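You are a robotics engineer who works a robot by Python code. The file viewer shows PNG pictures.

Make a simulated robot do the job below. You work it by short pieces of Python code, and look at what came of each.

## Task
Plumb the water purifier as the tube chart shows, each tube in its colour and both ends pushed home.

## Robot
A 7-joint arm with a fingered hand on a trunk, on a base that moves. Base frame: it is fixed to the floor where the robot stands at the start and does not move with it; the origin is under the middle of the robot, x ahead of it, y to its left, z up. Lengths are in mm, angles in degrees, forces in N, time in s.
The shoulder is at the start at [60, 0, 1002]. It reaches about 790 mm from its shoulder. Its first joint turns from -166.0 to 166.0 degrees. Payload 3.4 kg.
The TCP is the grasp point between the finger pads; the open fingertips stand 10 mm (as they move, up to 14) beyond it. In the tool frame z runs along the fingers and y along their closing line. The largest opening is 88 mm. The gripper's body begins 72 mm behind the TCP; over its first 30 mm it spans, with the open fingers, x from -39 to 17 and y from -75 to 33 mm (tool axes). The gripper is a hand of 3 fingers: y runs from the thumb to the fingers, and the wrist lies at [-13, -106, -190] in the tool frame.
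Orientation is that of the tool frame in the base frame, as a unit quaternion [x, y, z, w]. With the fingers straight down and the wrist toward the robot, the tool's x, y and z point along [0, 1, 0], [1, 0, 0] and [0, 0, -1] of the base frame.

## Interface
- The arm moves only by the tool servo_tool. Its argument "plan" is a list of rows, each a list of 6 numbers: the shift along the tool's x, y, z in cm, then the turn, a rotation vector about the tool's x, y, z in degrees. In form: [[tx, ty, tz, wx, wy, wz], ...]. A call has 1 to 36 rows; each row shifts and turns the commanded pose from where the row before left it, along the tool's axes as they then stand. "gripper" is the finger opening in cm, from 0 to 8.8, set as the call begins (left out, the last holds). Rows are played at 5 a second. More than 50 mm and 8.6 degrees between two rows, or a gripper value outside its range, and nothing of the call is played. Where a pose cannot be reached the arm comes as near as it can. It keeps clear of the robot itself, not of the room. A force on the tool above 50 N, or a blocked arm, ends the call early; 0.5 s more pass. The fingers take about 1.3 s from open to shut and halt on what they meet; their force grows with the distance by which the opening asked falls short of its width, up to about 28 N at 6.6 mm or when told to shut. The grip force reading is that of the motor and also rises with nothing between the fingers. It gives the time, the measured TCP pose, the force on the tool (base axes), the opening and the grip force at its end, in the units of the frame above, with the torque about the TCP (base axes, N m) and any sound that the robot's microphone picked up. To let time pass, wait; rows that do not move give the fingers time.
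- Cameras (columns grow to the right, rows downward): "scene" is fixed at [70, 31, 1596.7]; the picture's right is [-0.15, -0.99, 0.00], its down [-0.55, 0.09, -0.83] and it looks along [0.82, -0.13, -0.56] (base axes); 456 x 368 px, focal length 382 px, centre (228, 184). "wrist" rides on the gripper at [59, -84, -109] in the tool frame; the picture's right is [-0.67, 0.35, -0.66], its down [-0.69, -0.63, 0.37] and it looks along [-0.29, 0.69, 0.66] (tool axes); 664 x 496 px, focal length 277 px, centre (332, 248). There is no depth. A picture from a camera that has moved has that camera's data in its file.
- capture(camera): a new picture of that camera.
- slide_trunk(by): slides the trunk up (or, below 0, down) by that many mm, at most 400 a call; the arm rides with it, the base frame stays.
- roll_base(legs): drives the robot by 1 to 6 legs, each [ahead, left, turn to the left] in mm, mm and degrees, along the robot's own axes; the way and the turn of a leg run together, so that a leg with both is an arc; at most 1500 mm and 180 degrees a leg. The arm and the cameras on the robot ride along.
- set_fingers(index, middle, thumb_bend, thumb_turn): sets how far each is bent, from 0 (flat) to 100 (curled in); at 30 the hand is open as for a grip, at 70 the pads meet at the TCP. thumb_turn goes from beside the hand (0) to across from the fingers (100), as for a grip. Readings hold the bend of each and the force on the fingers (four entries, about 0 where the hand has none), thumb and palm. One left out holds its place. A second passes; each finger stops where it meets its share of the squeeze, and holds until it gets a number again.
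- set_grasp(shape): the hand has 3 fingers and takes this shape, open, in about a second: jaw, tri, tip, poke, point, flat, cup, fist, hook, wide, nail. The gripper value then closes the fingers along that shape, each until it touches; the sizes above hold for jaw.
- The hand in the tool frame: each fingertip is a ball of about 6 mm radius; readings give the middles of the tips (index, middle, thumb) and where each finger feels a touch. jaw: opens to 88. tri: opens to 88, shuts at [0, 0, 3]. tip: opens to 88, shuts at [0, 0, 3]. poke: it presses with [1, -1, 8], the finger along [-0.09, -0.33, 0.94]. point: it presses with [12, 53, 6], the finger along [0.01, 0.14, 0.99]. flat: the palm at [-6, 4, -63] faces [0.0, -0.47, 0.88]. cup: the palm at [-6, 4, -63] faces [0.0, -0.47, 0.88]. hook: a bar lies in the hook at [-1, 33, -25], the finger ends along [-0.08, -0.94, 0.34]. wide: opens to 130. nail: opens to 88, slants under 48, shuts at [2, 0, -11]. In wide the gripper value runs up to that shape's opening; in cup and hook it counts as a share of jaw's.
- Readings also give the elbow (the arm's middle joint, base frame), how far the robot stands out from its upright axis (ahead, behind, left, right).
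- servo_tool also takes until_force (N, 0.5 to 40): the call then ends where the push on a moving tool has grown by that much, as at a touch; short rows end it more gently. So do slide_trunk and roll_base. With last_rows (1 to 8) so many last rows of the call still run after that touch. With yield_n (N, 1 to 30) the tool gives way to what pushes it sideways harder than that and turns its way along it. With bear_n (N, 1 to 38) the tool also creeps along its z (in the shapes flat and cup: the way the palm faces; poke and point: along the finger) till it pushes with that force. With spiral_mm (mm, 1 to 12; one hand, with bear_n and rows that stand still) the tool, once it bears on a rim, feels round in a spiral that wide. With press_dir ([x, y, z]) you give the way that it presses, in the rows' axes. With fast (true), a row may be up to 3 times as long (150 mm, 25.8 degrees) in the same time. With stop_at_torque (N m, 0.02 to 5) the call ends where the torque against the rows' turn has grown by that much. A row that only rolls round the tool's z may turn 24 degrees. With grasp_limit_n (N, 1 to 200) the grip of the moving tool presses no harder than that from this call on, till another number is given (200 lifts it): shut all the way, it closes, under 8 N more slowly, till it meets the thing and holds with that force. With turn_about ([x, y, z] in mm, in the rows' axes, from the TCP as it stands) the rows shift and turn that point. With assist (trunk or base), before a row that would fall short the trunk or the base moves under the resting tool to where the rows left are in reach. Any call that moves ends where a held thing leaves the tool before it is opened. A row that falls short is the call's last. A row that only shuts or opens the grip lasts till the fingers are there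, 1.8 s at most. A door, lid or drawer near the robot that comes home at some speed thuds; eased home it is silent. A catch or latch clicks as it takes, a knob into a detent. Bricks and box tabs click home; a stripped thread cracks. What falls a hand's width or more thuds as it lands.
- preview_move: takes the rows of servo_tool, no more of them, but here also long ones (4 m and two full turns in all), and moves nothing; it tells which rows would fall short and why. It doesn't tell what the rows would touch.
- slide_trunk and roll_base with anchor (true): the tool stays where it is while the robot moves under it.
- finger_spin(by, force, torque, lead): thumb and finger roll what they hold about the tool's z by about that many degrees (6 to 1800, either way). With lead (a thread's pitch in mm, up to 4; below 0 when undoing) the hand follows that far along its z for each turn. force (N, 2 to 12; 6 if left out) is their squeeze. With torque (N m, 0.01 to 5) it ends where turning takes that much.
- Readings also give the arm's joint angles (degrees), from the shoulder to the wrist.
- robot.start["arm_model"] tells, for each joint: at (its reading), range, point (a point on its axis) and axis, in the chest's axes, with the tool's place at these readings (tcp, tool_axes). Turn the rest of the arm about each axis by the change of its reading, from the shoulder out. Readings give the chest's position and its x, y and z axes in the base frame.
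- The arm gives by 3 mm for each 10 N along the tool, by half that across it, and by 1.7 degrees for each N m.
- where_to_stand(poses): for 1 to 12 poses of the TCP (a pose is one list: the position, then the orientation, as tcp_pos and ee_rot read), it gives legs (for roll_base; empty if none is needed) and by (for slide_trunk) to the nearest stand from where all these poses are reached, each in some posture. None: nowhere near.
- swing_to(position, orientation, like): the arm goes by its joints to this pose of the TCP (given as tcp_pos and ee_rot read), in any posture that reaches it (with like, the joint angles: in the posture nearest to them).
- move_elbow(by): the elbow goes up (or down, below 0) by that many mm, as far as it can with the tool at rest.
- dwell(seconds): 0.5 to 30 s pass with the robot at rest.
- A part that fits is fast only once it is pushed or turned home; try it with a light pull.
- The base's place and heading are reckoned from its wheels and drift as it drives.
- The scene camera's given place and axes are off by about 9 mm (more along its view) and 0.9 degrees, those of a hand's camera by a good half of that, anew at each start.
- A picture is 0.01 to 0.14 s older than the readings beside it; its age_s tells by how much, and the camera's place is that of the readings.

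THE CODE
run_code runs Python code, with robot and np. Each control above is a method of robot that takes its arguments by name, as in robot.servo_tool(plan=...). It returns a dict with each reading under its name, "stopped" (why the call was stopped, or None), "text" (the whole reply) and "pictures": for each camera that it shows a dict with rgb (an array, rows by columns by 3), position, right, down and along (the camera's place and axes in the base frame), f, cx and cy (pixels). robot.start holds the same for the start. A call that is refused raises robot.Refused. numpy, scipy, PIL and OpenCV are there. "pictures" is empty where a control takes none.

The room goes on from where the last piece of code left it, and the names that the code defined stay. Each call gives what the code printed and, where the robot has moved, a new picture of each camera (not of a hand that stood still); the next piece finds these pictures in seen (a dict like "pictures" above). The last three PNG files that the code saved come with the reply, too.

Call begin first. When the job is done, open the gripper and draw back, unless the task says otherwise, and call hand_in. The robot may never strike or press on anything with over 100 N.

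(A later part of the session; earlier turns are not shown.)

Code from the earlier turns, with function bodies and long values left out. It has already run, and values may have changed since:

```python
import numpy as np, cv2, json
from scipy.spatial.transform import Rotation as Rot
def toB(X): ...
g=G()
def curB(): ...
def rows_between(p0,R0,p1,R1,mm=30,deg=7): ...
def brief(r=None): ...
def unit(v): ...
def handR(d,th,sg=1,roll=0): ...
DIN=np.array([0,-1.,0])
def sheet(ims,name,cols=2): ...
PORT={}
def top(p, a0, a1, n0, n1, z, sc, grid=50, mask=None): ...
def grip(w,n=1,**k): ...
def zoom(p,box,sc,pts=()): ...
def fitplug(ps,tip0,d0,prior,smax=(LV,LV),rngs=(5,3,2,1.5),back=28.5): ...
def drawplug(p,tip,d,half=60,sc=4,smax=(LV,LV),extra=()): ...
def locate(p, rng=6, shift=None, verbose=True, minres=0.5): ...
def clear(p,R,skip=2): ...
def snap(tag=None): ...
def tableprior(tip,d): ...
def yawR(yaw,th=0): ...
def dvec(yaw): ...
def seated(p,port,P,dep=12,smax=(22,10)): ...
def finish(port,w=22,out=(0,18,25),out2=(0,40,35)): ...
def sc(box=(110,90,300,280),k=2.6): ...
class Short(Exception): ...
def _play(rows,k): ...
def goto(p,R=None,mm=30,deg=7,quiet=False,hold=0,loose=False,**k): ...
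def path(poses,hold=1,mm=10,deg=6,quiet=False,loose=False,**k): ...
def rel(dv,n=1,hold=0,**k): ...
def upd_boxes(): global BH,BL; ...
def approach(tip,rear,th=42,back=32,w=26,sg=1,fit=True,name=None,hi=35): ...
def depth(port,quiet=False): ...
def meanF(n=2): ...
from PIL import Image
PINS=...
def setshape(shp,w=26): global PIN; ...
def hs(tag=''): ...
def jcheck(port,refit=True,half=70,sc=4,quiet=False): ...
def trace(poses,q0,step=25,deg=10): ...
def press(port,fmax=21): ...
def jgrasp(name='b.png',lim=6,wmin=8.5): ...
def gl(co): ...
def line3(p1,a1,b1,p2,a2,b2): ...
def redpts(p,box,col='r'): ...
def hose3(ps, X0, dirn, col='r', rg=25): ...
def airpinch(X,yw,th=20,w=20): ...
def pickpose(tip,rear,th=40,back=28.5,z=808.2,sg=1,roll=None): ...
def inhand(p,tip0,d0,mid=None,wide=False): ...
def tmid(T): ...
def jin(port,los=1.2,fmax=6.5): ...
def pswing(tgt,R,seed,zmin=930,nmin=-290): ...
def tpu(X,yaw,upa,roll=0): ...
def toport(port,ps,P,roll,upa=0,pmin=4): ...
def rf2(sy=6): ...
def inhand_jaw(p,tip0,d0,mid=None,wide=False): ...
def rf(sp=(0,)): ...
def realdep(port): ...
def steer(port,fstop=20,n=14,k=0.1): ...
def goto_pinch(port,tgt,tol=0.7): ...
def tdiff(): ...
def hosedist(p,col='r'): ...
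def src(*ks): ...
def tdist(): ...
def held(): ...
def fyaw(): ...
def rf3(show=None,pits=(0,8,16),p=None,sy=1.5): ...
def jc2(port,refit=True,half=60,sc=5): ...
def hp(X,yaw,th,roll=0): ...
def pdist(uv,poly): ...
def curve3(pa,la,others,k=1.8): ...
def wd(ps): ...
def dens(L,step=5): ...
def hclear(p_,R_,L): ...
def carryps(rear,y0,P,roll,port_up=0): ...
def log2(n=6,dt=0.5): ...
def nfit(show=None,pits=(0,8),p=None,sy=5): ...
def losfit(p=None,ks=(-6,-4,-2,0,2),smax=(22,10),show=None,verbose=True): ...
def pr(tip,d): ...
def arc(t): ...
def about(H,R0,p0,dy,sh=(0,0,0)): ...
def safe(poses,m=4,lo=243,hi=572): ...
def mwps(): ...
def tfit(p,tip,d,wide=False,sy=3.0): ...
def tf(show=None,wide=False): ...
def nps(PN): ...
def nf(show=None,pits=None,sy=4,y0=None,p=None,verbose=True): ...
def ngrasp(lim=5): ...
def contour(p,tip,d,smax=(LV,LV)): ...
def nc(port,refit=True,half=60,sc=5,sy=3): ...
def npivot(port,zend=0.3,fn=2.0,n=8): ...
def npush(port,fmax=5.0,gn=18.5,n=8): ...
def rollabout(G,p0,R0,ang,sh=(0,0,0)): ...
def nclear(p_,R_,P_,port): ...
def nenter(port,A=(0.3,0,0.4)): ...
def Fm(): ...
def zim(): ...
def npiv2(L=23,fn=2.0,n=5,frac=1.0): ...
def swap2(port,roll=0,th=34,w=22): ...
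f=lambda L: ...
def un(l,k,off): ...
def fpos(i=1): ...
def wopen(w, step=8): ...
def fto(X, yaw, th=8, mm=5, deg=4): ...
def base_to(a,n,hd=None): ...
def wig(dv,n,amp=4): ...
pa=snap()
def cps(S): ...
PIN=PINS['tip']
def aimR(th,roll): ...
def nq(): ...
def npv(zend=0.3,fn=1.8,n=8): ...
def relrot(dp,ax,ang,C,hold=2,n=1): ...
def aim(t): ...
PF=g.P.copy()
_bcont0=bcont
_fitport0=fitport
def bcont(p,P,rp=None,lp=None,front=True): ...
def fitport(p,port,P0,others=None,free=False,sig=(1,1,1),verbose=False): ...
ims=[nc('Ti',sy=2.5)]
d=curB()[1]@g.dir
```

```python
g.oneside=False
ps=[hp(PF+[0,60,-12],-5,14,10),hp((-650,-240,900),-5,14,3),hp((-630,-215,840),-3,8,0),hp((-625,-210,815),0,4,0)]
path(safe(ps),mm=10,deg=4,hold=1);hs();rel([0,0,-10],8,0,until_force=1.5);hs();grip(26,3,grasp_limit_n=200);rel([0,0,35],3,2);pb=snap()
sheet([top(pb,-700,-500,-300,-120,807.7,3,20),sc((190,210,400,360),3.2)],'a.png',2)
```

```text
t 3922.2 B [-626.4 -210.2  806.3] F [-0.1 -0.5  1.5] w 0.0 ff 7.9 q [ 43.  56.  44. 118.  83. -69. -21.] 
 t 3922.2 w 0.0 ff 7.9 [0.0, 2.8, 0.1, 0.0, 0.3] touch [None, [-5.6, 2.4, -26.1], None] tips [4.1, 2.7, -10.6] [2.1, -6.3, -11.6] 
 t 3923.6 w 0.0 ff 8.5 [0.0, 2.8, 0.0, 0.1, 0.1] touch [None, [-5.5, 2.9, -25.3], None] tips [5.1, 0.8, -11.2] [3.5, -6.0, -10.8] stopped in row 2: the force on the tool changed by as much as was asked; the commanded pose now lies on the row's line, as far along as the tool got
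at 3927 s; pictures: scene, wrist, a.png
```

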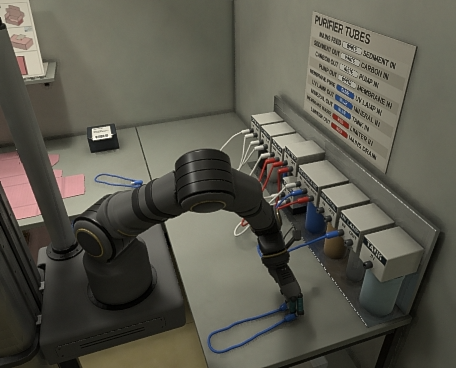

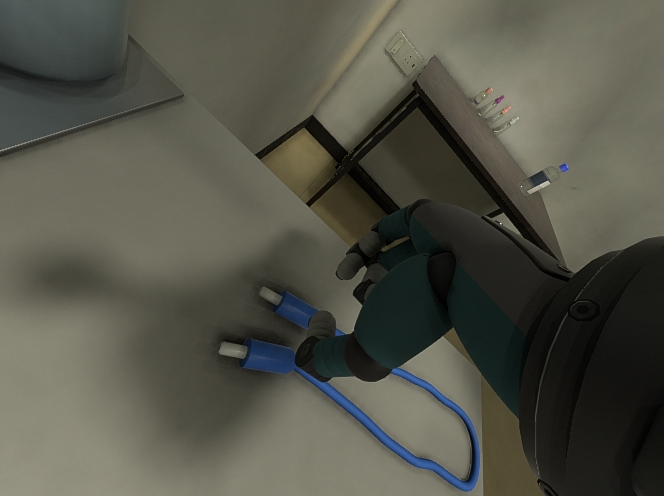

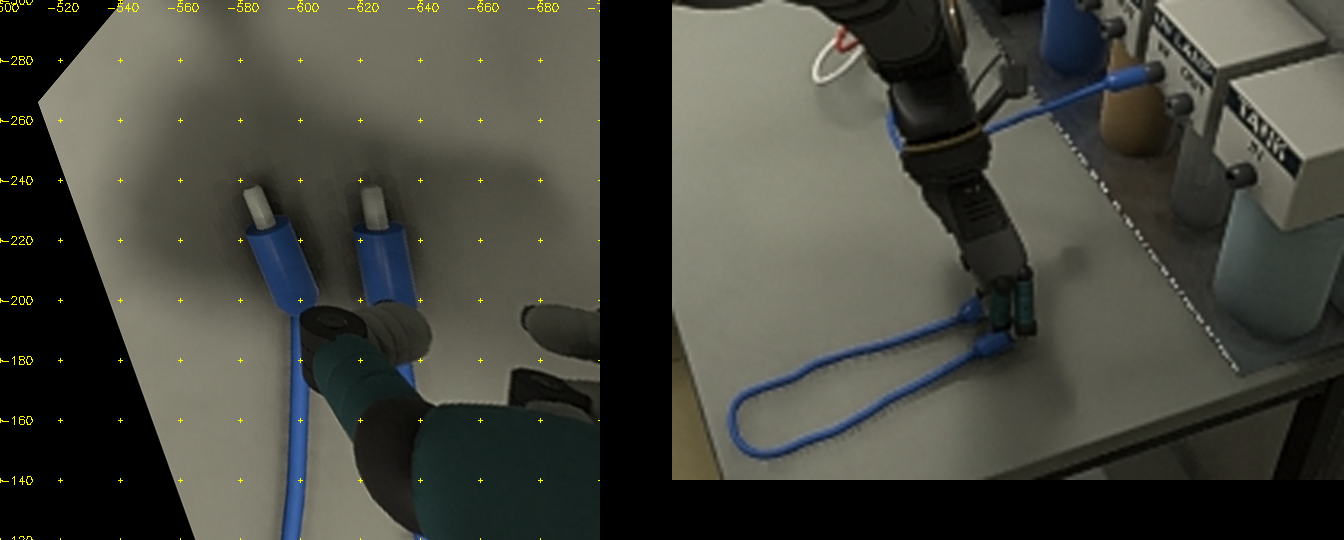

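```python
setshape('tri',23);g.tip=np.array([24.4,-2.2,9.]);g.dir=unit([np.cos(np.radians(13)),-0.04,np.sin(np.radians(13))])
PU=PORT['Uo']+[-3.5,4,-1]
def ups(ro,S=np.zeros(3)): return [tpu(np.array([-623,-238,820])+S,10,0,0),tpu(np.array([-620,-238,845])+S,8,0,ro*0.45),tpu(np.array([-612,-240,885])+S,4,0,ro),tpu(np.array([-597,-275,950])+S,0,0,ro),tpu(PU+[0,30,0]+S,0,0,ro),tpu(PU+[0,-9,0]+S,0,0,ro)]
for ro in (65,80):
    print(ro,[clear(*x) for x in ups(ro)])
    for sh in (0,100,200):
        ps=ups(ro,np.array([sh,0,0]));Q,e2,m,dq=trace([curB()]+ps,g.r['joint angles']);print(' base',-510-sh,Q[-1].round(),round(e2,1),m.round(),round(dq),wd(ps))
```

```text
65 [(48.6, 5, 'table'), (51.9, 6, 'table'), (54.7, 4, 'table'), (94.3, 3, 26), (47.3, 3, 26), (18.6, 4, 24)]
 base -510 [ 65.  78.  82.  78. 129. -72. -73.] 0.0 [74. 40. 65. 19. 33. 43. 89.] 24 [313, 336, 397, 406, 452, 488]
 base -610 [ 60.  75.  81.  89. 127. -63. -58.] 0.0 [ 81.  43.  64.  19.  36.  52. 106.] 20 [323, 317, 350, 366, 420, 458]
 base -710 [ 48.  72.  80.  92. 125. -56. -45.] 0.0 [ 96.  46.  65.  21.  39.  57. 126.] 14 [362, 328, 328, 350, 409, 448]
80 [(48.6, 5, 'table'), (45.3, 6, 'table'), (39.6, 4, 'table'), (83.3, 13, 0), (46.6, 13, 0), (23.1, 8, 24)]
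 base -510 [ 66.  89.  86.  71. 134. -76. -79.] 0.0 [73. 29. 61. 19. 27. 39. 81.] 23 [313, 349, 430, 428, 471, 505]
 base -610 [ 63.  86.  85.  85. 132. -63. -66.] 0.0 [77. 32. 62. 19. 31. 52. 95.] 18 [323, 323, 376, 380, 430, 467]
 base -710 [ 54.  84.  83.  91. 129. -53. -54.] 0.0 [ 88.  34.  64.  21.  35.  57. 111.] 13 [362, 326, 344, 353, 410, 449]
at 3930 s; pictures: scene, wrist
```

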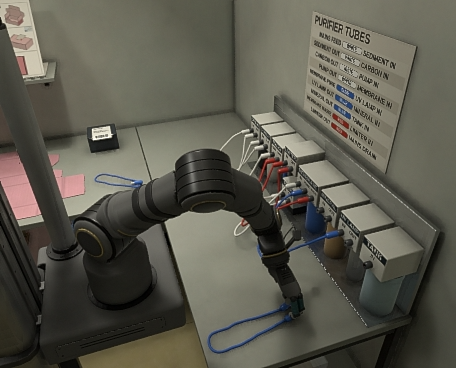

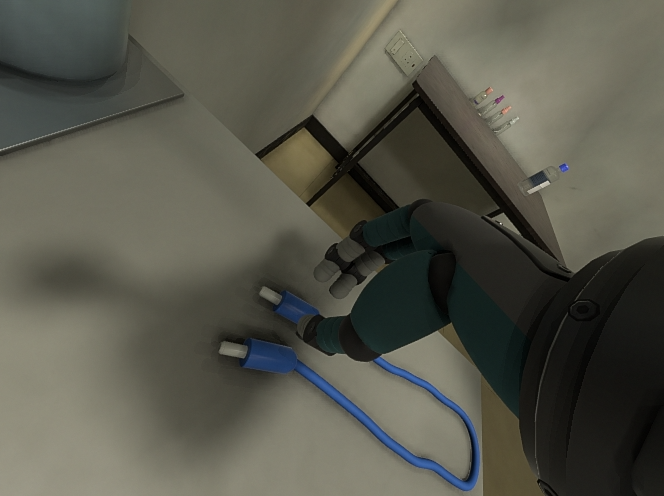

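```python
rel([0,0,60],3,0);g.r=robot.roll_base(legs=[base_to(-640,215)],anchor=True);print(g.r['stopped']);brief()
ro=80;ps=[tpu([-612,-240,910],4,0,ro*0.5),tpu([-597,-275,950],0,0,ro),tpu(PU+[0,35,0],0,0,ro)]
path(safe(ps),mm=20,deg=7,hold=2);print(toB(g.r['elbow']));p=snap();P1,x,cp=fitport(p,'Uo',PU,sig=(3,3,3),verbose=True);im0=zoom(p,(200,160,400,340),4,[(X_,0.2) for X_ in g.pX])
goto(*tpu(P1+[0,12,0],0,0,ro),mm=8,hold=2);p=snap();P2,x,cp=fitport(p,'Uo',P1,sig=(3,3,3),verbose=True);im1=zoom(p,(200,160,400,340),4,[(X_,0.2) for X_ in g.pX]);sheet([im0,im1],'a.png',2)
```

```text
None
t 3934.7 B [-626.4 -209.7  900.9] F [-0.6 -0.6 -0.5] w 24.0 ff 0.2 q [ 31.  46.  59. 117. 105. -82. -20.] 
t 3938.3 B [-589.1 -306.2  958.8] F [ 0.1 -0.7 -0.2] w 24.0 ff 0.0 q [ 69.  81.  82.  99. 135. -55. -63.] 
[-870.1   28.6 1141.9]
fitport ['Uo', 'Ui'] [-585.8 -365.6  960.6] [-0. -0.] 8.2 45 of 46
t 3939.3 B [-588.  -324.3  960.3] F [ 0.7 -0.6  0.6] w 24.0 ff 0.1 q [ 65.  82.  82.  94. 136. -57. -64.] 
fitport ['Uo', 'Ui'] [-584.7 -363.   961. ] [-0.  0.] 1.7 28 of 34
at 3939 s; pictures: scene, wrist, a.png
```

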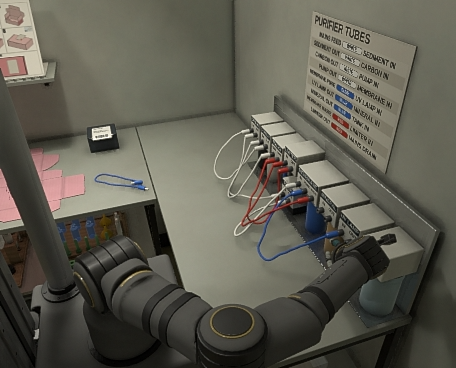

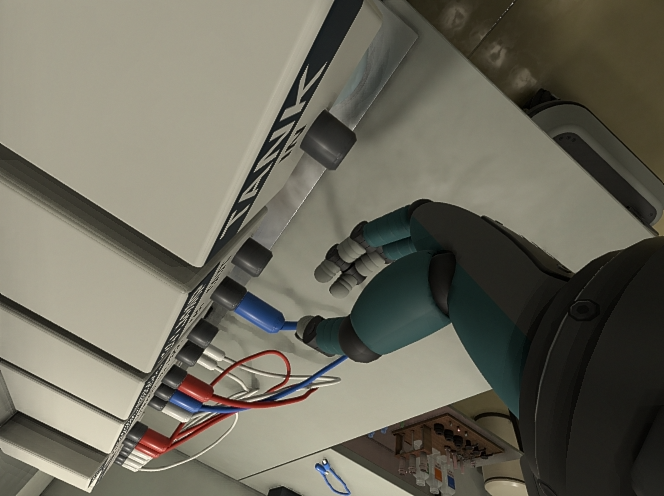

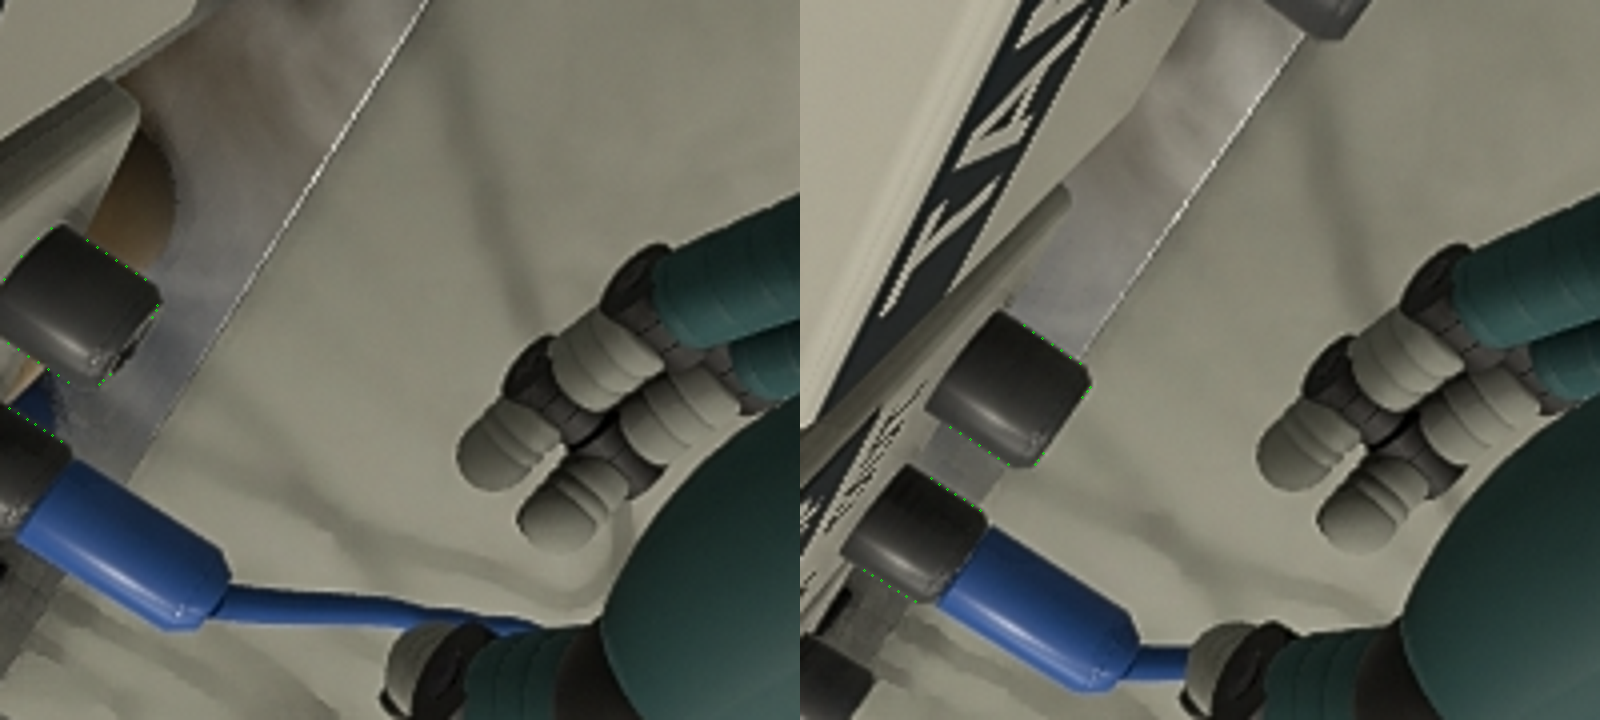

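```python
P3,x,cp=fitport(p,'Uo',P2,others=['Ui','Ti'],sig=(5,5,5),verbose=True);Ps=[P3]
for dv in ([0,22,0],[3,16,-4],[-3,16,3]):
    goto(*tpu(P2+dv,0,0,ro),mm=8,hold=2,quiet=True);p=snap();Ps.append(fitport(p,'Uo',P2,others=['Ui','Ti'],sig=(5,5,5),verbose=True)[0])
path(safe([tpu(P2+[0,45,5],0,0,ro),tpu(P2+[0,45,5],0,0,10)]),mm=15,deg=7,hold=2,quiet=True);p=snap();P4=fitport(p,'Uo',P2,others=['Ui','Ti'],sig=(5,5,5),verbose=True)[0]
print(np.mean(Ps,0),P4)
path(safe([tpu([-612,-240,920],5,0,0)]),mm=20,deg=7,hold=2,quiet=True)
pb=snap();tp,d,c=fitplug([pb],np.array([-623,-238,807.7]),dvec(11),tableprior,smax=(22,8),rngs=(7,4,2,1.5));print(tp,d,c)
Image.fromarray(drawplug(pb,tp,d,half=60,sc=5,smax=(22,8))).save('a.png')
```

```text
fitport ['Uo', 'Ui', 'Ti'] [-583.6 -362.3  960. ] [0.1 0. ] 10.7 49 of 54
fitport ['Uo', 'Ui', 'Ti'] [-583.8 -364.6  960. ] [0.1 0. ] 27.0 72 of 72
fitport ['Uo', 'Ui', 'Ti'] [-583.5 -364.3  959.9] [0.1 0.1] 23.9 67 of 72
fitport ['Uo', 'Ui', 'Ti'] [-584.5 -364.8  958.9] [0.1 0. ] 25.4 68 of 72
fitport ['Uo', 'Ui', 'Ti'] [-585.8 -364.4  958.8] [0.  0.1] 22.9 71 of 72
[-583.8 -364.   959.7] [-585.8 -364.4  958.8]
[-623.1 -238.6  807.7] [ 0.2 -1.  -0. ] 3.099146744251896
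at 3946 s; pictures: scene, wrist, a.png
```

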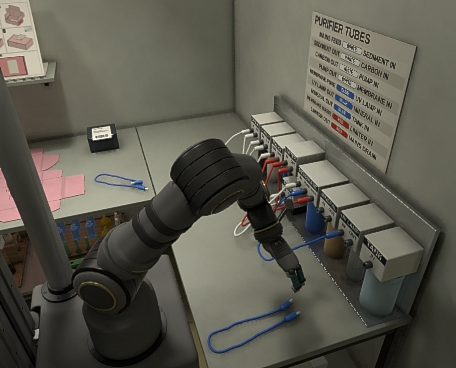

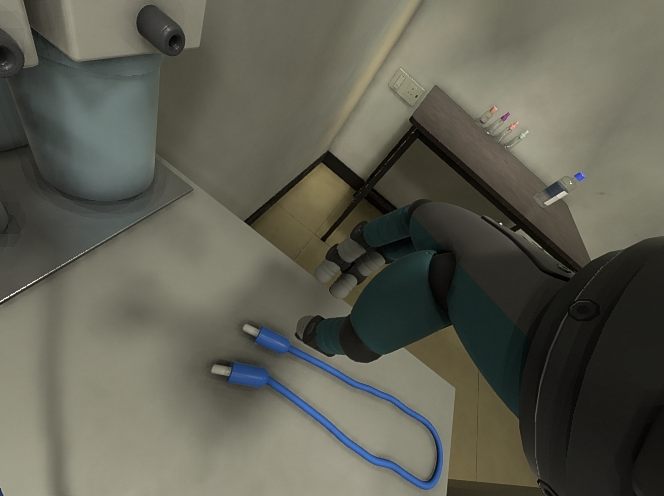

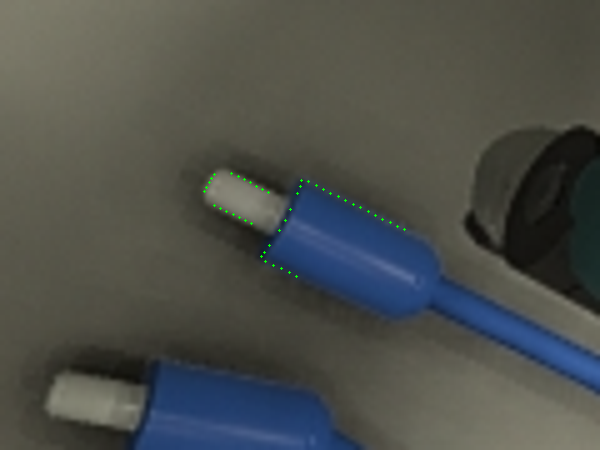

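```python
PU=np.array([-584.1,-364.2,959.7])
im=approach(tp,tp-d*44,th=11,back=25.5,name='c.png',hi=25,w=22)
print(g.pl[0],np.degrees(np.arctan2(g.pl[1][0],-g.pl[1][1])))
```

```text
clear (35.4, 5, 'table') (60.4, 5, 'table')
t 3948.1 B [-628.6 -212.6  823.9] F [-0.1 -0.1  0.6] w 21.8 ff 0.0 q [ 23.  53.  45. 122.  84. -72.  -7.] 
fit [-623.3 -237.3  807.7] [  9.7 -56.5  -0.1] 3.8
[-623.3 -237.3  807.7] 9.702592662868208
at 3948 s; pictures: scene, wrist, c.png
```

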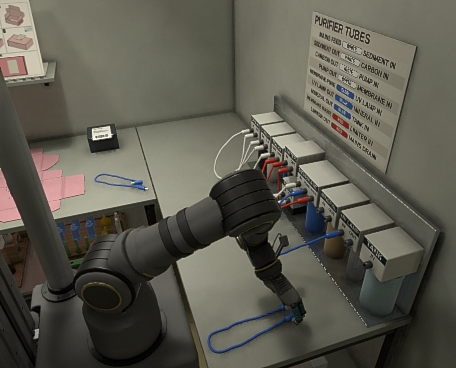

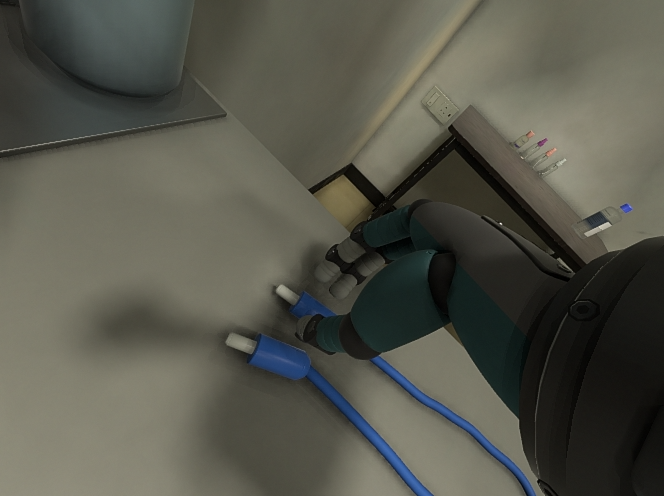

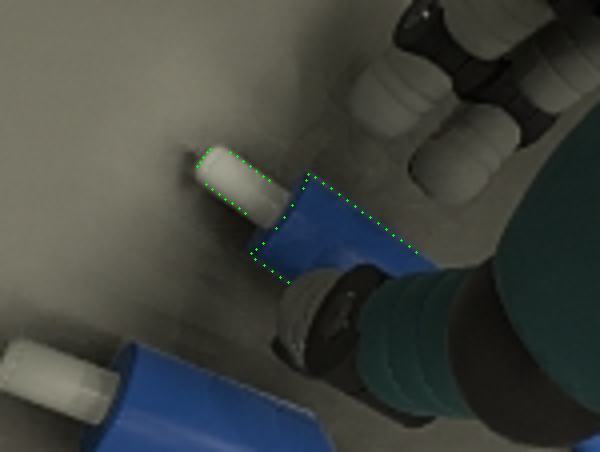

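```python
jgrasp(lim=8,wmin=4);print(held(),tdist())
if held():
    ps=[tpu([-621,-238,835],9,3,32),tpu([-618,-240,858],7,5,60),tpu([-614,-242,875],5,5,80)]
    path(safe(ps),mm=20,deg=8,hold=1,quiet=True);hs();im=tf();sheet([im,sc((200,200,410,360),3.2)],'a.png',2)
```

```text
[-1.7  0.3  0.1] [808.9 807.9 808.1]
down t 3951.0 w 21.3 ff 0.1 [0.1, 2.2, 0.0, 0.0, 0.0] touch [None, [-10.3, 14.6, 10.4], None] tips [6.4, 16.8, 4.2] [-0.1, -18.1, 2.7] stopped in row 8: the force on the tool changed by as much as was asked; the commanded pose now lies on the row's line, as far along as the tool got
shut t 3952.6 w 10.1 ff 7.6 [3.4, 5.8, 0.0, 0.1, 7.3] touch [[6.9, 8.5, 3.7], [-8.8, 8.0, 5.1], [-0.2, -6.2, 3.1]] tips [6.8, 12.6, 2.1] [0.6, -10.7, 2.1] 
on table: tip [24.7  1.1  9.7] pitch 11.4 yaw 3.0 c 7.0
touch [ 6.9  7.9  3.9 -7.2  7.7  3.   0.3 -7.3  3.2] yaw 0.8 mid [0.1 0.3 3.3] axis there [-0.2 -0.2  4.7]
inhand [24.3  1.4 10.2] 12.5 c 7.9 w 10.1 ff 8.2
True 23.1
 t 3957.8 w 11.8 ff 8.5 [2.8, 4.5, 0.0, 0.0, 7.2] touch [[6.4, 6.7, 4.2], [-7.0, 7.7, 2.0], [-1.1, -6.6, 3.1]] tips [7.1, 11.2, 2.9] [0.1, -11.0, 2.4] 
tf [23.4 -1.2 10.5] pitch 13.9 yaw -1.7 fyaw -1.6 c 6.5 td 22.4 w 11.8 [2.8, 4.5, 0.0, 0.0, 7.2] t 3957.8
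at 3958 s; pictures: scene, wrist, b.png, a.png
```

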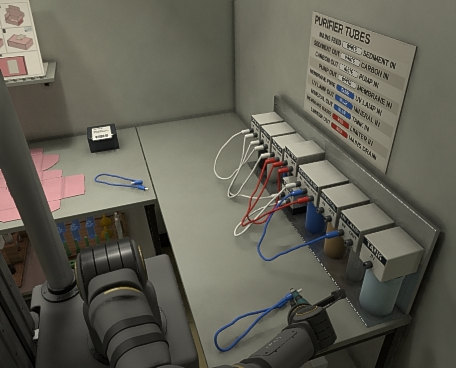

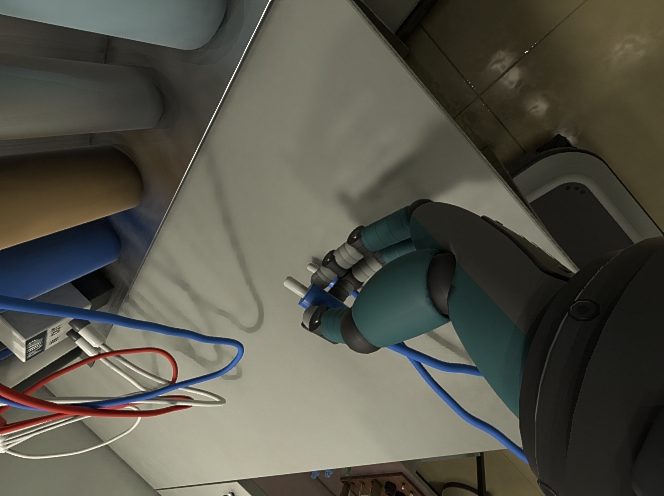

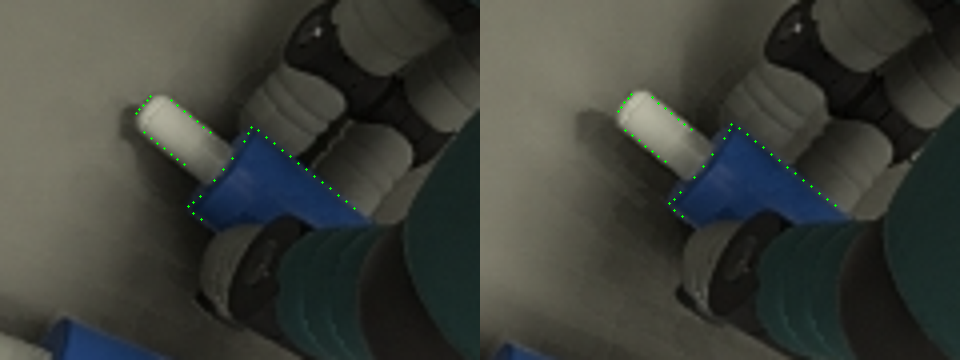

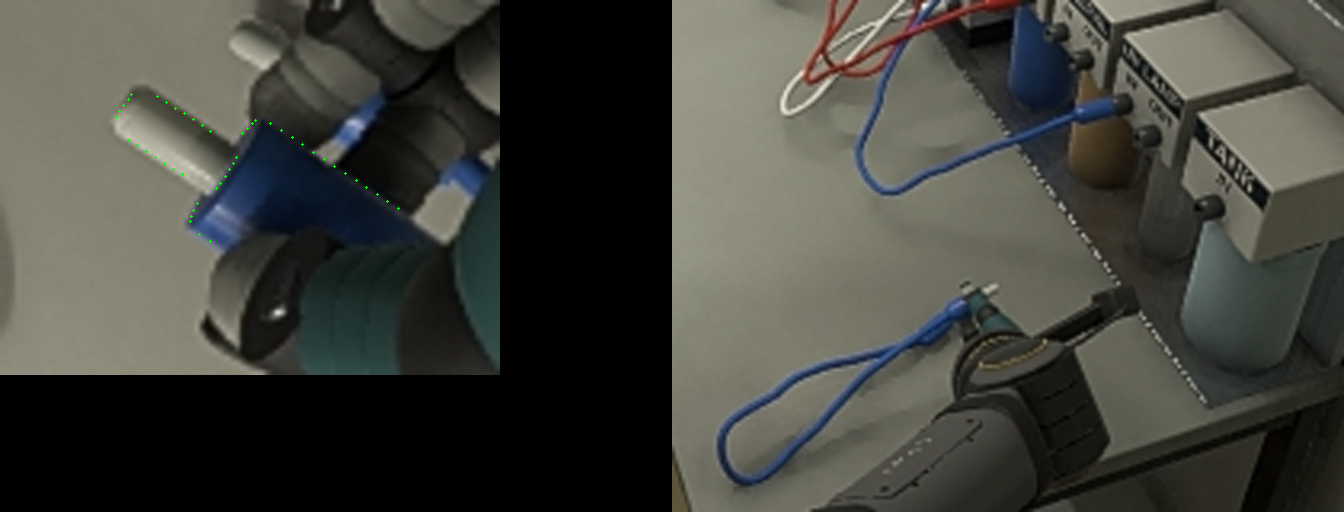

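```python
ps=[tpu([-600,-270,945],2,3,80),tpu(PU+[0,32,0],0,2,80)]
path(safe(ps),mm=20,deg=8,hold=1,quiet=True);hs();im=tf();g.jyaw=g.dir[1];g.P=PU.copy();g.P0=PU.copy()
if held():
    goto(*tpu(PU+[0,11,0],0,2,80),mm=10,deg=5,hold=1,quiet=True);im2=jcheck('Uo');sheet([im,im2],'a.png',2)
```

```text
t 3960.0 w 9.4 ff 8.2 [2.6, 4.3, 0.0, 0.0, 6.7] touch [[7.9, 6.4, 3.6], [-7.5, 7.7, 3.0], [0.0, -6.8, 2.8]] tips [7.1, 11.2, 2.9] [-1.1, -11.4, 3.1] 
tf [23.5 -1.5 10.4] pitch 13.1 yaw -2.2 fyaw -1.6 c 6.0 td 22.8 w 9.4 [2.6, 4.3, 0.0, 0.0, 6.7] t 3960.0
off [ 1.4 11.4 -1. ] dir [0.7 1. ] | hand [24.3 -1.2 11. ] 14.0 c 9.2 | P [-585.9 -364.5  960.5] 8.1 | F [0.2 0.3 0.3] ff 8.2 w 9.4
at 3962 s; pictures: scene, wrist, a.png
```

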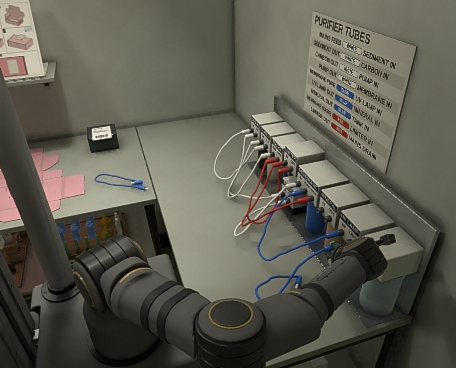

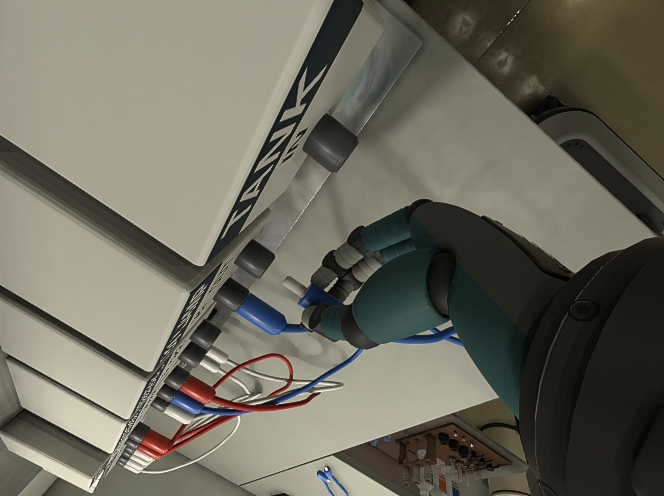

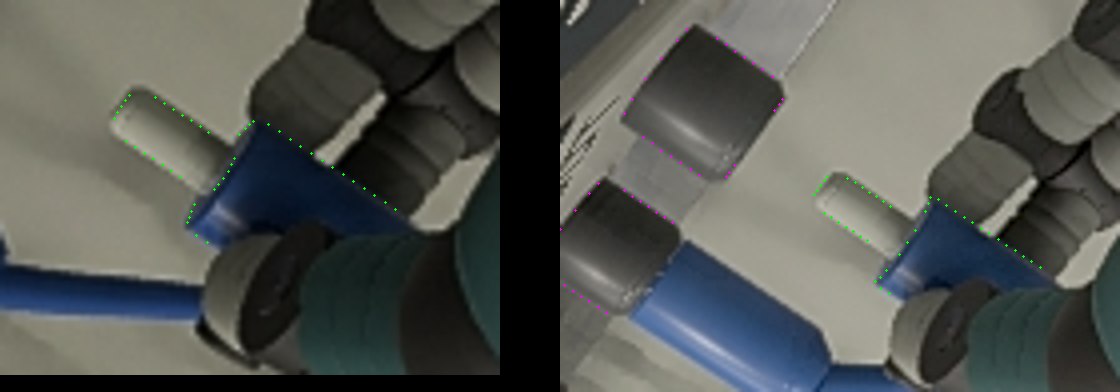

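```python
ok=jin('Uo',los=1.0,fmax=6.5);print(ok,g.dep,g.F)
```

```text
off [-1.7  6.1 -1. ] dir [0.9 0.6] | hand [24.4 -0.9 11. ] 14.1 c 7.3 | P [-584.5 -364.   959.1] 1.2 | F [-0.3 -1.  -1.4] ff 8.5 w 10.0 
off [-1.7  3.9  0.7] dir [0.6 0.7] | hand [24.4 -0.9 11. ] 14.0 c 7.5 | P [-584.5 -363.9  959.1] 1.0 | F [ 0.1 -0.1 -0.5] ff 7.9 w 10.0 
off [-0.2  2.7  0.9] dir [0.8 0.7] | hand [24.4 -0.9 11. ] 14.0 c 7.5 | P [-584.6 -363.7  960.2] 0.9 | F [-0.4 -0.1  0.1] ff 8.1 w 10.0 
off [-0.8  0.9  0.5] dir [0.8 0.7] | hand [24.4 -0.9 11. ] 14.0 c 0 | P [-585.1 -364.6  959.9] 1.1 | F [-0.1 -0.2  0.1] ff 8.1 w 10.0 
off [ 0.  -0.4  1.1] dir [0.6 0.7] | hand [24.4 -0.9 11. ] 14.0 c 0 | P [-584.9 -364.   959.9] 0.9 | F [-0.1  0.3 -0. ] ff 8.3 w 10.0 
off [-0.7 -1.9  1.7] dir [0.6 0.7] | hand [24.4 -0.9 11. ] 14.0 c 0 | P [-585.7 -365.   959.5] 1.5 | F [-0.4  0.  -0.1] ff 8.4 w 10.0 
off [-1.2 -2.8  1.5] dir [0.6 0.7] | hand [24.4 -0.9 11. ] 14.0 c 0 | P [-585.3 -364.4  960.7] 1.6 | F [-0.6  0.6  0. ] ff 7.7 w 10.0 
off [-0.7 -4.2  0.9] dir [0.6 0.7] | hand [24.4 -0.9 11. ] 14.0 c 0 | P [-583.9 -364.2  960.3] 0.6 | F [-0.9  2.2 -0.2] ff 7.5 w 9.7 
off [-1.3 -5.5  1.8] dir [0.7 0.6] | hand [24.4 -0.9 11. ] 14.0 c 0 | P [-584.8 -363.   960.4] 1.0 | F [-1.2  3.4 -0.9] ff 8.5 w 9.7 
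off [-1.4 -6.4  1.2] dir [0.6 0.5] | hand [24.4 -0.9 11. ] 14.0 c 0 | P [-585.2 -362.4  959.6] 1.6 | F [-0.6  4.3 -0.9] ff 8.3 w 10.9 
off [-1.6 -8.1  1.3] dir [0.8 0.7] | hand [24.4 -0.9 11. ] 14.0 c 0 | P [-585.5 -363.4  960.1] 1.2 | F [-0.4  4.8  0.2] ff 8.0 w 10.3 
off [-1.7 -9.5  1.6] dir [0.8 0.7] | hand [24.4 -0.9 11. ] 14.0 c 0 | P [-585.2 -363.5  959.9] 0.9 | F [-0.7  2.9 -0. ] ff 8.2 w 10.3 
off [ -1.6 -10.1   1.3] dir [0.8 0.7] | hand [24.4 -0.9 11. ] 14.0 c 0 | P [-584.7 -364.2  960.3] 0.6 | F [-0.9  4.  -0.8] ff 7.9 w 10.4 
off [ -2.  -11.2   1.2] dir [0.8 0.6] | hand [24.4 -0.9 11. ] 14.0 c 0 | P [-585.2 -362.6  960. ] 1.4 | F [-0.9  6.4 -0.6] ff 8.2 w 10.3 
off [ -1.9 -12.2   0.9] dir [0.8 0.6] | hand [24.4 -0.9 11. ] 14.0 c 0 | P [-584.5 -363.8  959.1] 0.4 | F [-0.8  7.9 -1.4] ff 8.1 w 10.3 
True 12.223800224088393 [-0.8  7.9 -1.4]
at 3987 s; pictures: scene, wrist, a.png
```

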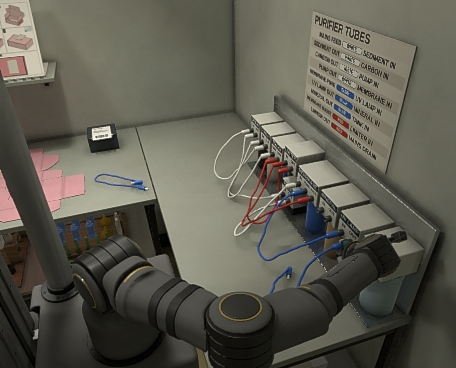

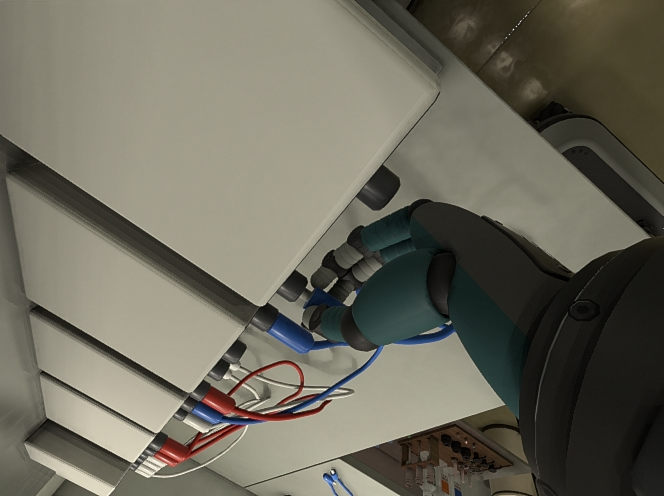

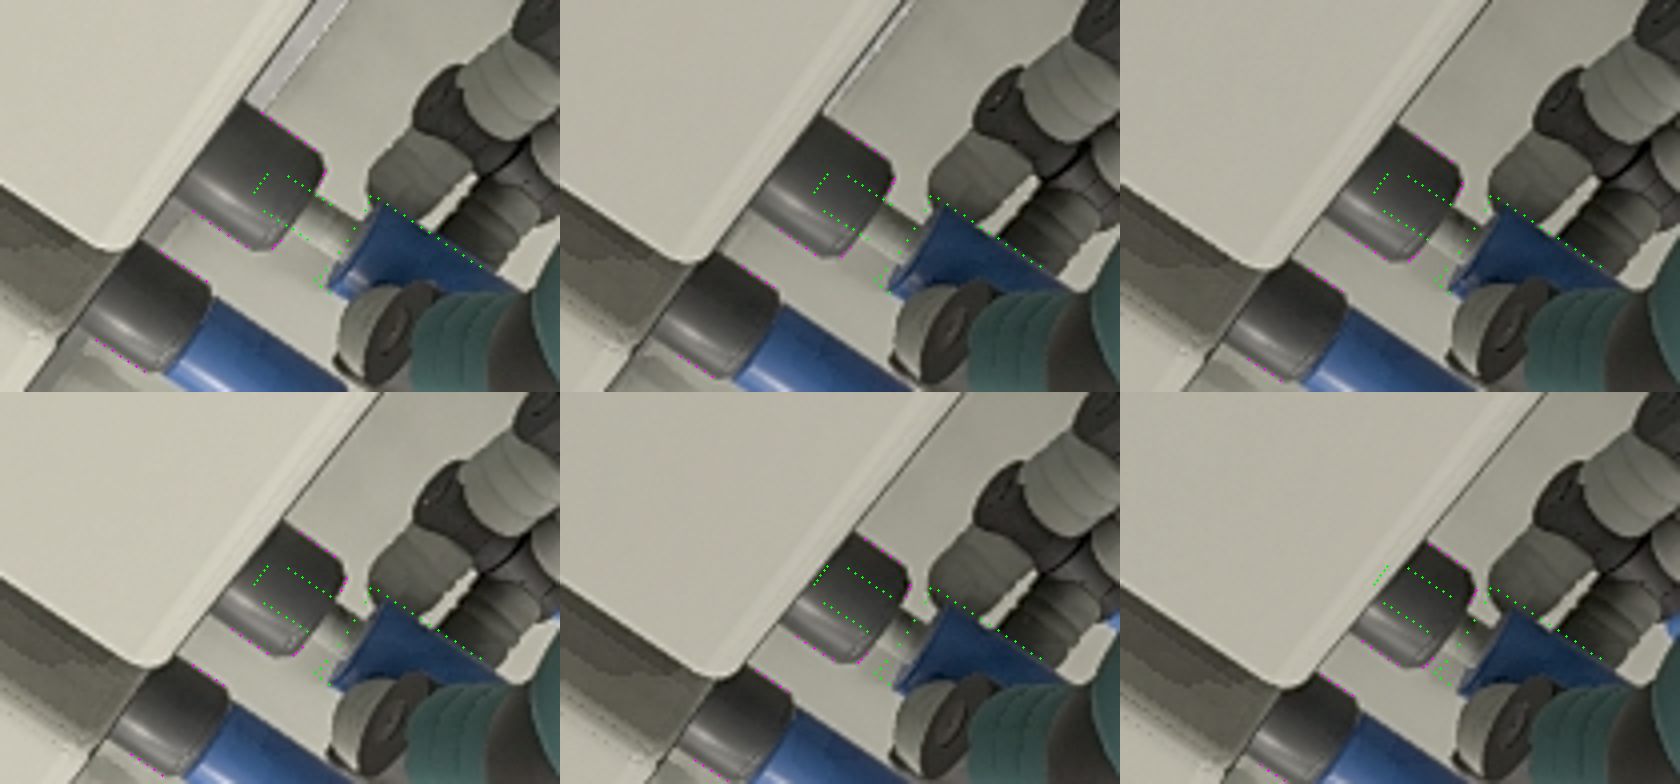

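```python
def swap3(port,roll=0,th=34,w=22,out=42):
    P=g.P.copy();rel([0,max(0,g.F[1]*0.4),0],2,1);grip(w,3,grasp_limit_n=200);print('open',tdist(),g.r['finger forces'][:5])
    if tdist()<28: raise Short('not open')
    p0,R0=curB();rel(-R0[:,2]*out+[0,6,0],4,0);rel([0,15,45],3,0)
    R=handR(DIN,th,1,roll);goto(P+[0,65,65],R,quiet=True,mm=20)
    setshape('tip',21)
    goto(P+[0,24,0]-R@PIN-R[:,2]*26,R,quiet=True,hold=2,mm=15)
    p=snap();f=locate(p,minres=0.35,verbose=False);g.P=f(PORT[port]) if f else fitport(p,port,P,sig=(1.5,1.5,1.5))[0];print('P',g.P,bool(f))
    tp,d=seated(p,port,g.P,7.5);Image.fromarray(drawplug(p,tp,d,half=70,sc=4,smax=(22,10))).save('b.png');g.dep=-(tp-g.P)[1];g.sdir=d
    if not 4<g.dep<13.5: raise Short('plug not where expected')
    e=g.P+[0.5,24,0]-R@PIN
    goto(e,R,quiet=True,hold=1,mm=8)
for ro_ in (0,10,20,30):
    R=handR(DIN,34,1,ro_);print(ro_,clear(PORT['Uo']+[0.5,18,0]-R@PINS['tip'],R))
swap3('Uo',18,34);print(g.P,g.dep);brief()
```

```text
0 (-0.4, 3, 26)
10 (5.0, 3, 26)
20 (10.3, 3, 26)
30 (15.6, 3, 26)
open 34.0 [0.0, 0.0, 0.0, 0.1, 0.0]
P [-585.8 -365.4  959.3] True
seat [-0.1 -5.9 -0. ] [ -1.1 -57.3   0.9] 8.2
[-585.8 -365.4  959.3] 5.901791359435947
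t 4005.0 B [-586.5 -340.3  962. ] F [-1.1 -0.2  0.9] w 20.9 ff 0.0 q [ 30.  40.  56. 108.  97. -59.  -5.]
at 4005 s; pictures: scene, wrist, b.png
```

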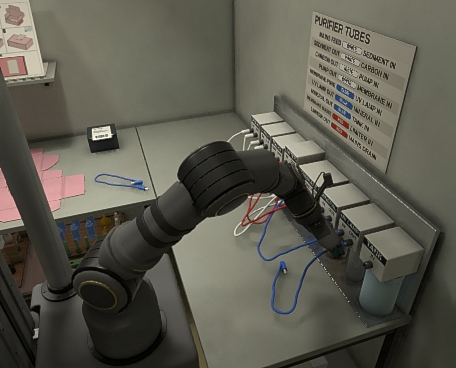

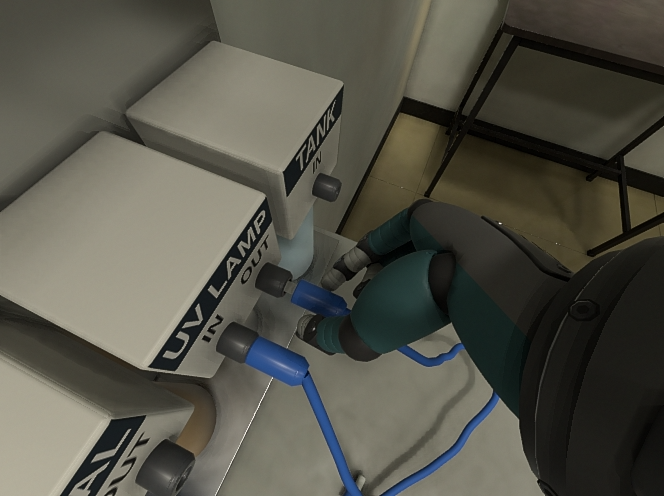

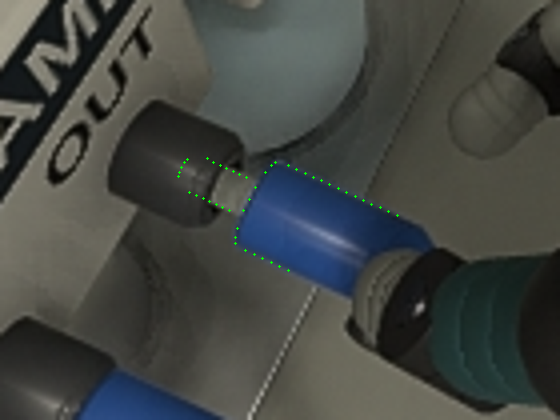

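```python
goto_pinch('Uo',[0.7,32.5-g.dep,-1.0]);grip(0,4,grasp_limit_n=20);hs();print(meanF())
if g.r['finger_force']>16 and held(): ok=press('Uo');print(ok)
```

```text
pinch at [ 0.9 27.  -1.2]
 t 4008.2 w 8.9 ff 19.9 [18.3, 0.0, 0.0, 0.0, 16.5] touch [[-0.6, 6.8, 3.0], None, [-0.5, -7.5, 3.6]] tips [0.1, 10.0, 3.4] [0.9, -11.0, 1.8] 
[-1.5  0.5  0.1]
[-0.9  0.3 -0.2]
   depth 6.4 lat [-0.1 -0. ] dir [-2.2  2.8] c 11.8 F [-0.9  0.3 -0.2] w 8.9 20.1 
  dep 6.4 dir [-1.9  2.7] F [-1.1  3.1  0.7] pinch [ 0.6 26.6  0.4] w 8.9 19.8 
  dep 6.4 dir [-1.3  2.7] F [-0.3  5.3  0.5] pinch [ 0.  26.1  0.5] w 8.9 20.0 
locate: too few 1
  dep 5.0 dir [-0.9  2.1] F [-0.4  7.   0.1] pinch [-0.6 26.5 -1.2] w 8.8 19.8 
  dep 7.0 dir [-0.   1.2] F [-0.5  9.4 -0.1] pinch [-0.6 24.3  0. ] w 8.7 20.0 
   depth 7.6 lat [ 0.2 -0.1] dir [-0.1  3. ] c 12.5 F [-0.   9.3 -0.1] w 8.4 28.6 
  dep 7.7 dir [-0.   2.6] F [-0.  11.3  0.1] pinch [-0.3 24.   0.3] w 8.4 28.8 
  dep 8.5 dir [1.1 2.4] F [-0.6 12.9 -0.3] pinch [-0.9 22.9  1.8] w 8.4 28.5 
   ** 4024.7 heard: snap
  dep 11.6 dir [-0.1  2.5] F [-0.6 10.4 -0.4] pinch [-0.3 19.8  0.9] w 8.4 27.9 ['heard: snap']
  dep 12.1 dir [1.1 3.3] F [ 0.4 10.5 -0.4] pinch [-0.7 19.3  1.1] w 8.3 27.7 
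locate: too few 1
  dep 11.9 dir [1.7 4.2] F [ 0.3 13.4 -0.7] pinch [-1.3 19.2  1.1] w 8.3 28.0 
True
at 4026 s; pictures: scene, wrist, a.png
```

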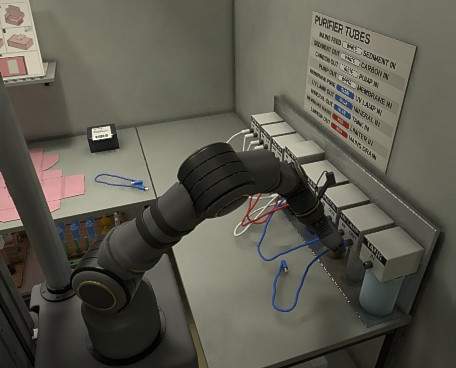

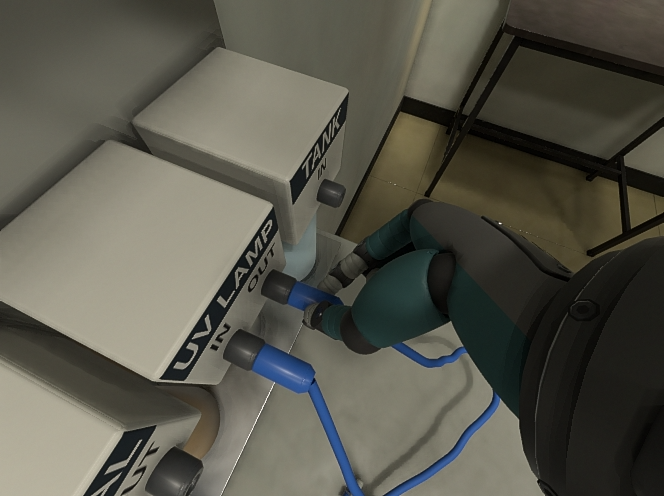

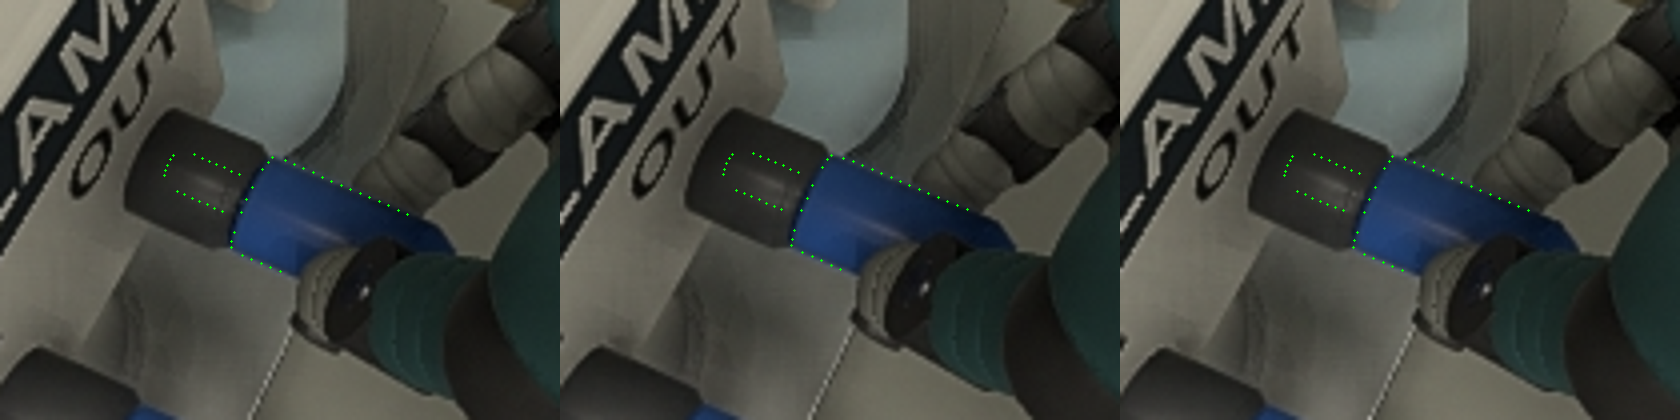

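```python
rel([0,-1.3,0],1,2);print(meanF());depth('Uo')
finish('Uo',w=20);upd_boxes()
goto([-570,-200,1000],yawR(30,20),quiet=True);goto([-560,-130,930],yawR(70,10),hold=2,quiet=True);pa=snap();brief()
sheet([top(pa,-680,-400,-340,-80,807.7,3,20),sc((220,190,400,340),4.5)],'a.png',2)
```

```text
[ 0.8 16.2  1.2]
locate: too few 1
   depth 11.9 lat [-0. -0.] dir [1.6 4.3] c 13.2 F [ 0.8 16.2  1.2] w 8.2 27.8 
seat [ -0.1 -12.4  -0. ] [  0.8 -57.2   2.3] 13.6
DONE ['Mp', 'Ui', 'Po', 'Mi', 'Pi', 'Co', 'So', 'Ci', 'Dr', 'Lo', 'Fe', 'Si', 'Mw', 'Li', 'Uo']
t 4035.3 B [-567.1 -172.6  973.4] F [0.2 1.  0.6] w 19.1 ff 0.1 q [ 79.  20. 108. 147.  95. -49. -37.] 
Traceback (most recent call last):
  File "code537", line 3, in <module>
    goto([-570,-200,1000],yawR(30,20),quiet=True);goto([-560,-130,930],yawR(70,10),hold=2,quiet=True);pa=snap();brief()
                                                  ~~~~^^^^^^^^^^^^^^^^^^^^^^^^^^^^^^^^^^^^^^^^^^^^^^^
  File "code78", line 14, in goto
    _play(rows_between(p0,R0,p,R,mm,deg)+[[0]*6]*hold,k);_verify(p,R,k,quiet,loose);return g.r
                                                         ~~~~~~~^^^^^^^^^^^^^^^^^^^
  File "code78", line 7, in _verify
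    raise Short('fell short by %s, %.1f deg: %s'%(p1-p,er,g.r['text'][-250:]))
Short: fell short by [ -7.1 -42.6  43.4], 24.9 deg: ravel left (down, up): [-580.0, 10.0]
robot x, y, heading: [552.4, 218.8, -80.1]
stands out: [415.0, 276.0, 273.0, 265.0]
chest position: [550.8, 221.8, 1106.5]
chest axes: [[0.1681, -0.9858, 0.0006], [0.9858, 0.1681, -0.0005], [0.0004, 0.0006, 1.0]]
at 4035 s; pictures: scene, wrist, b.png
```

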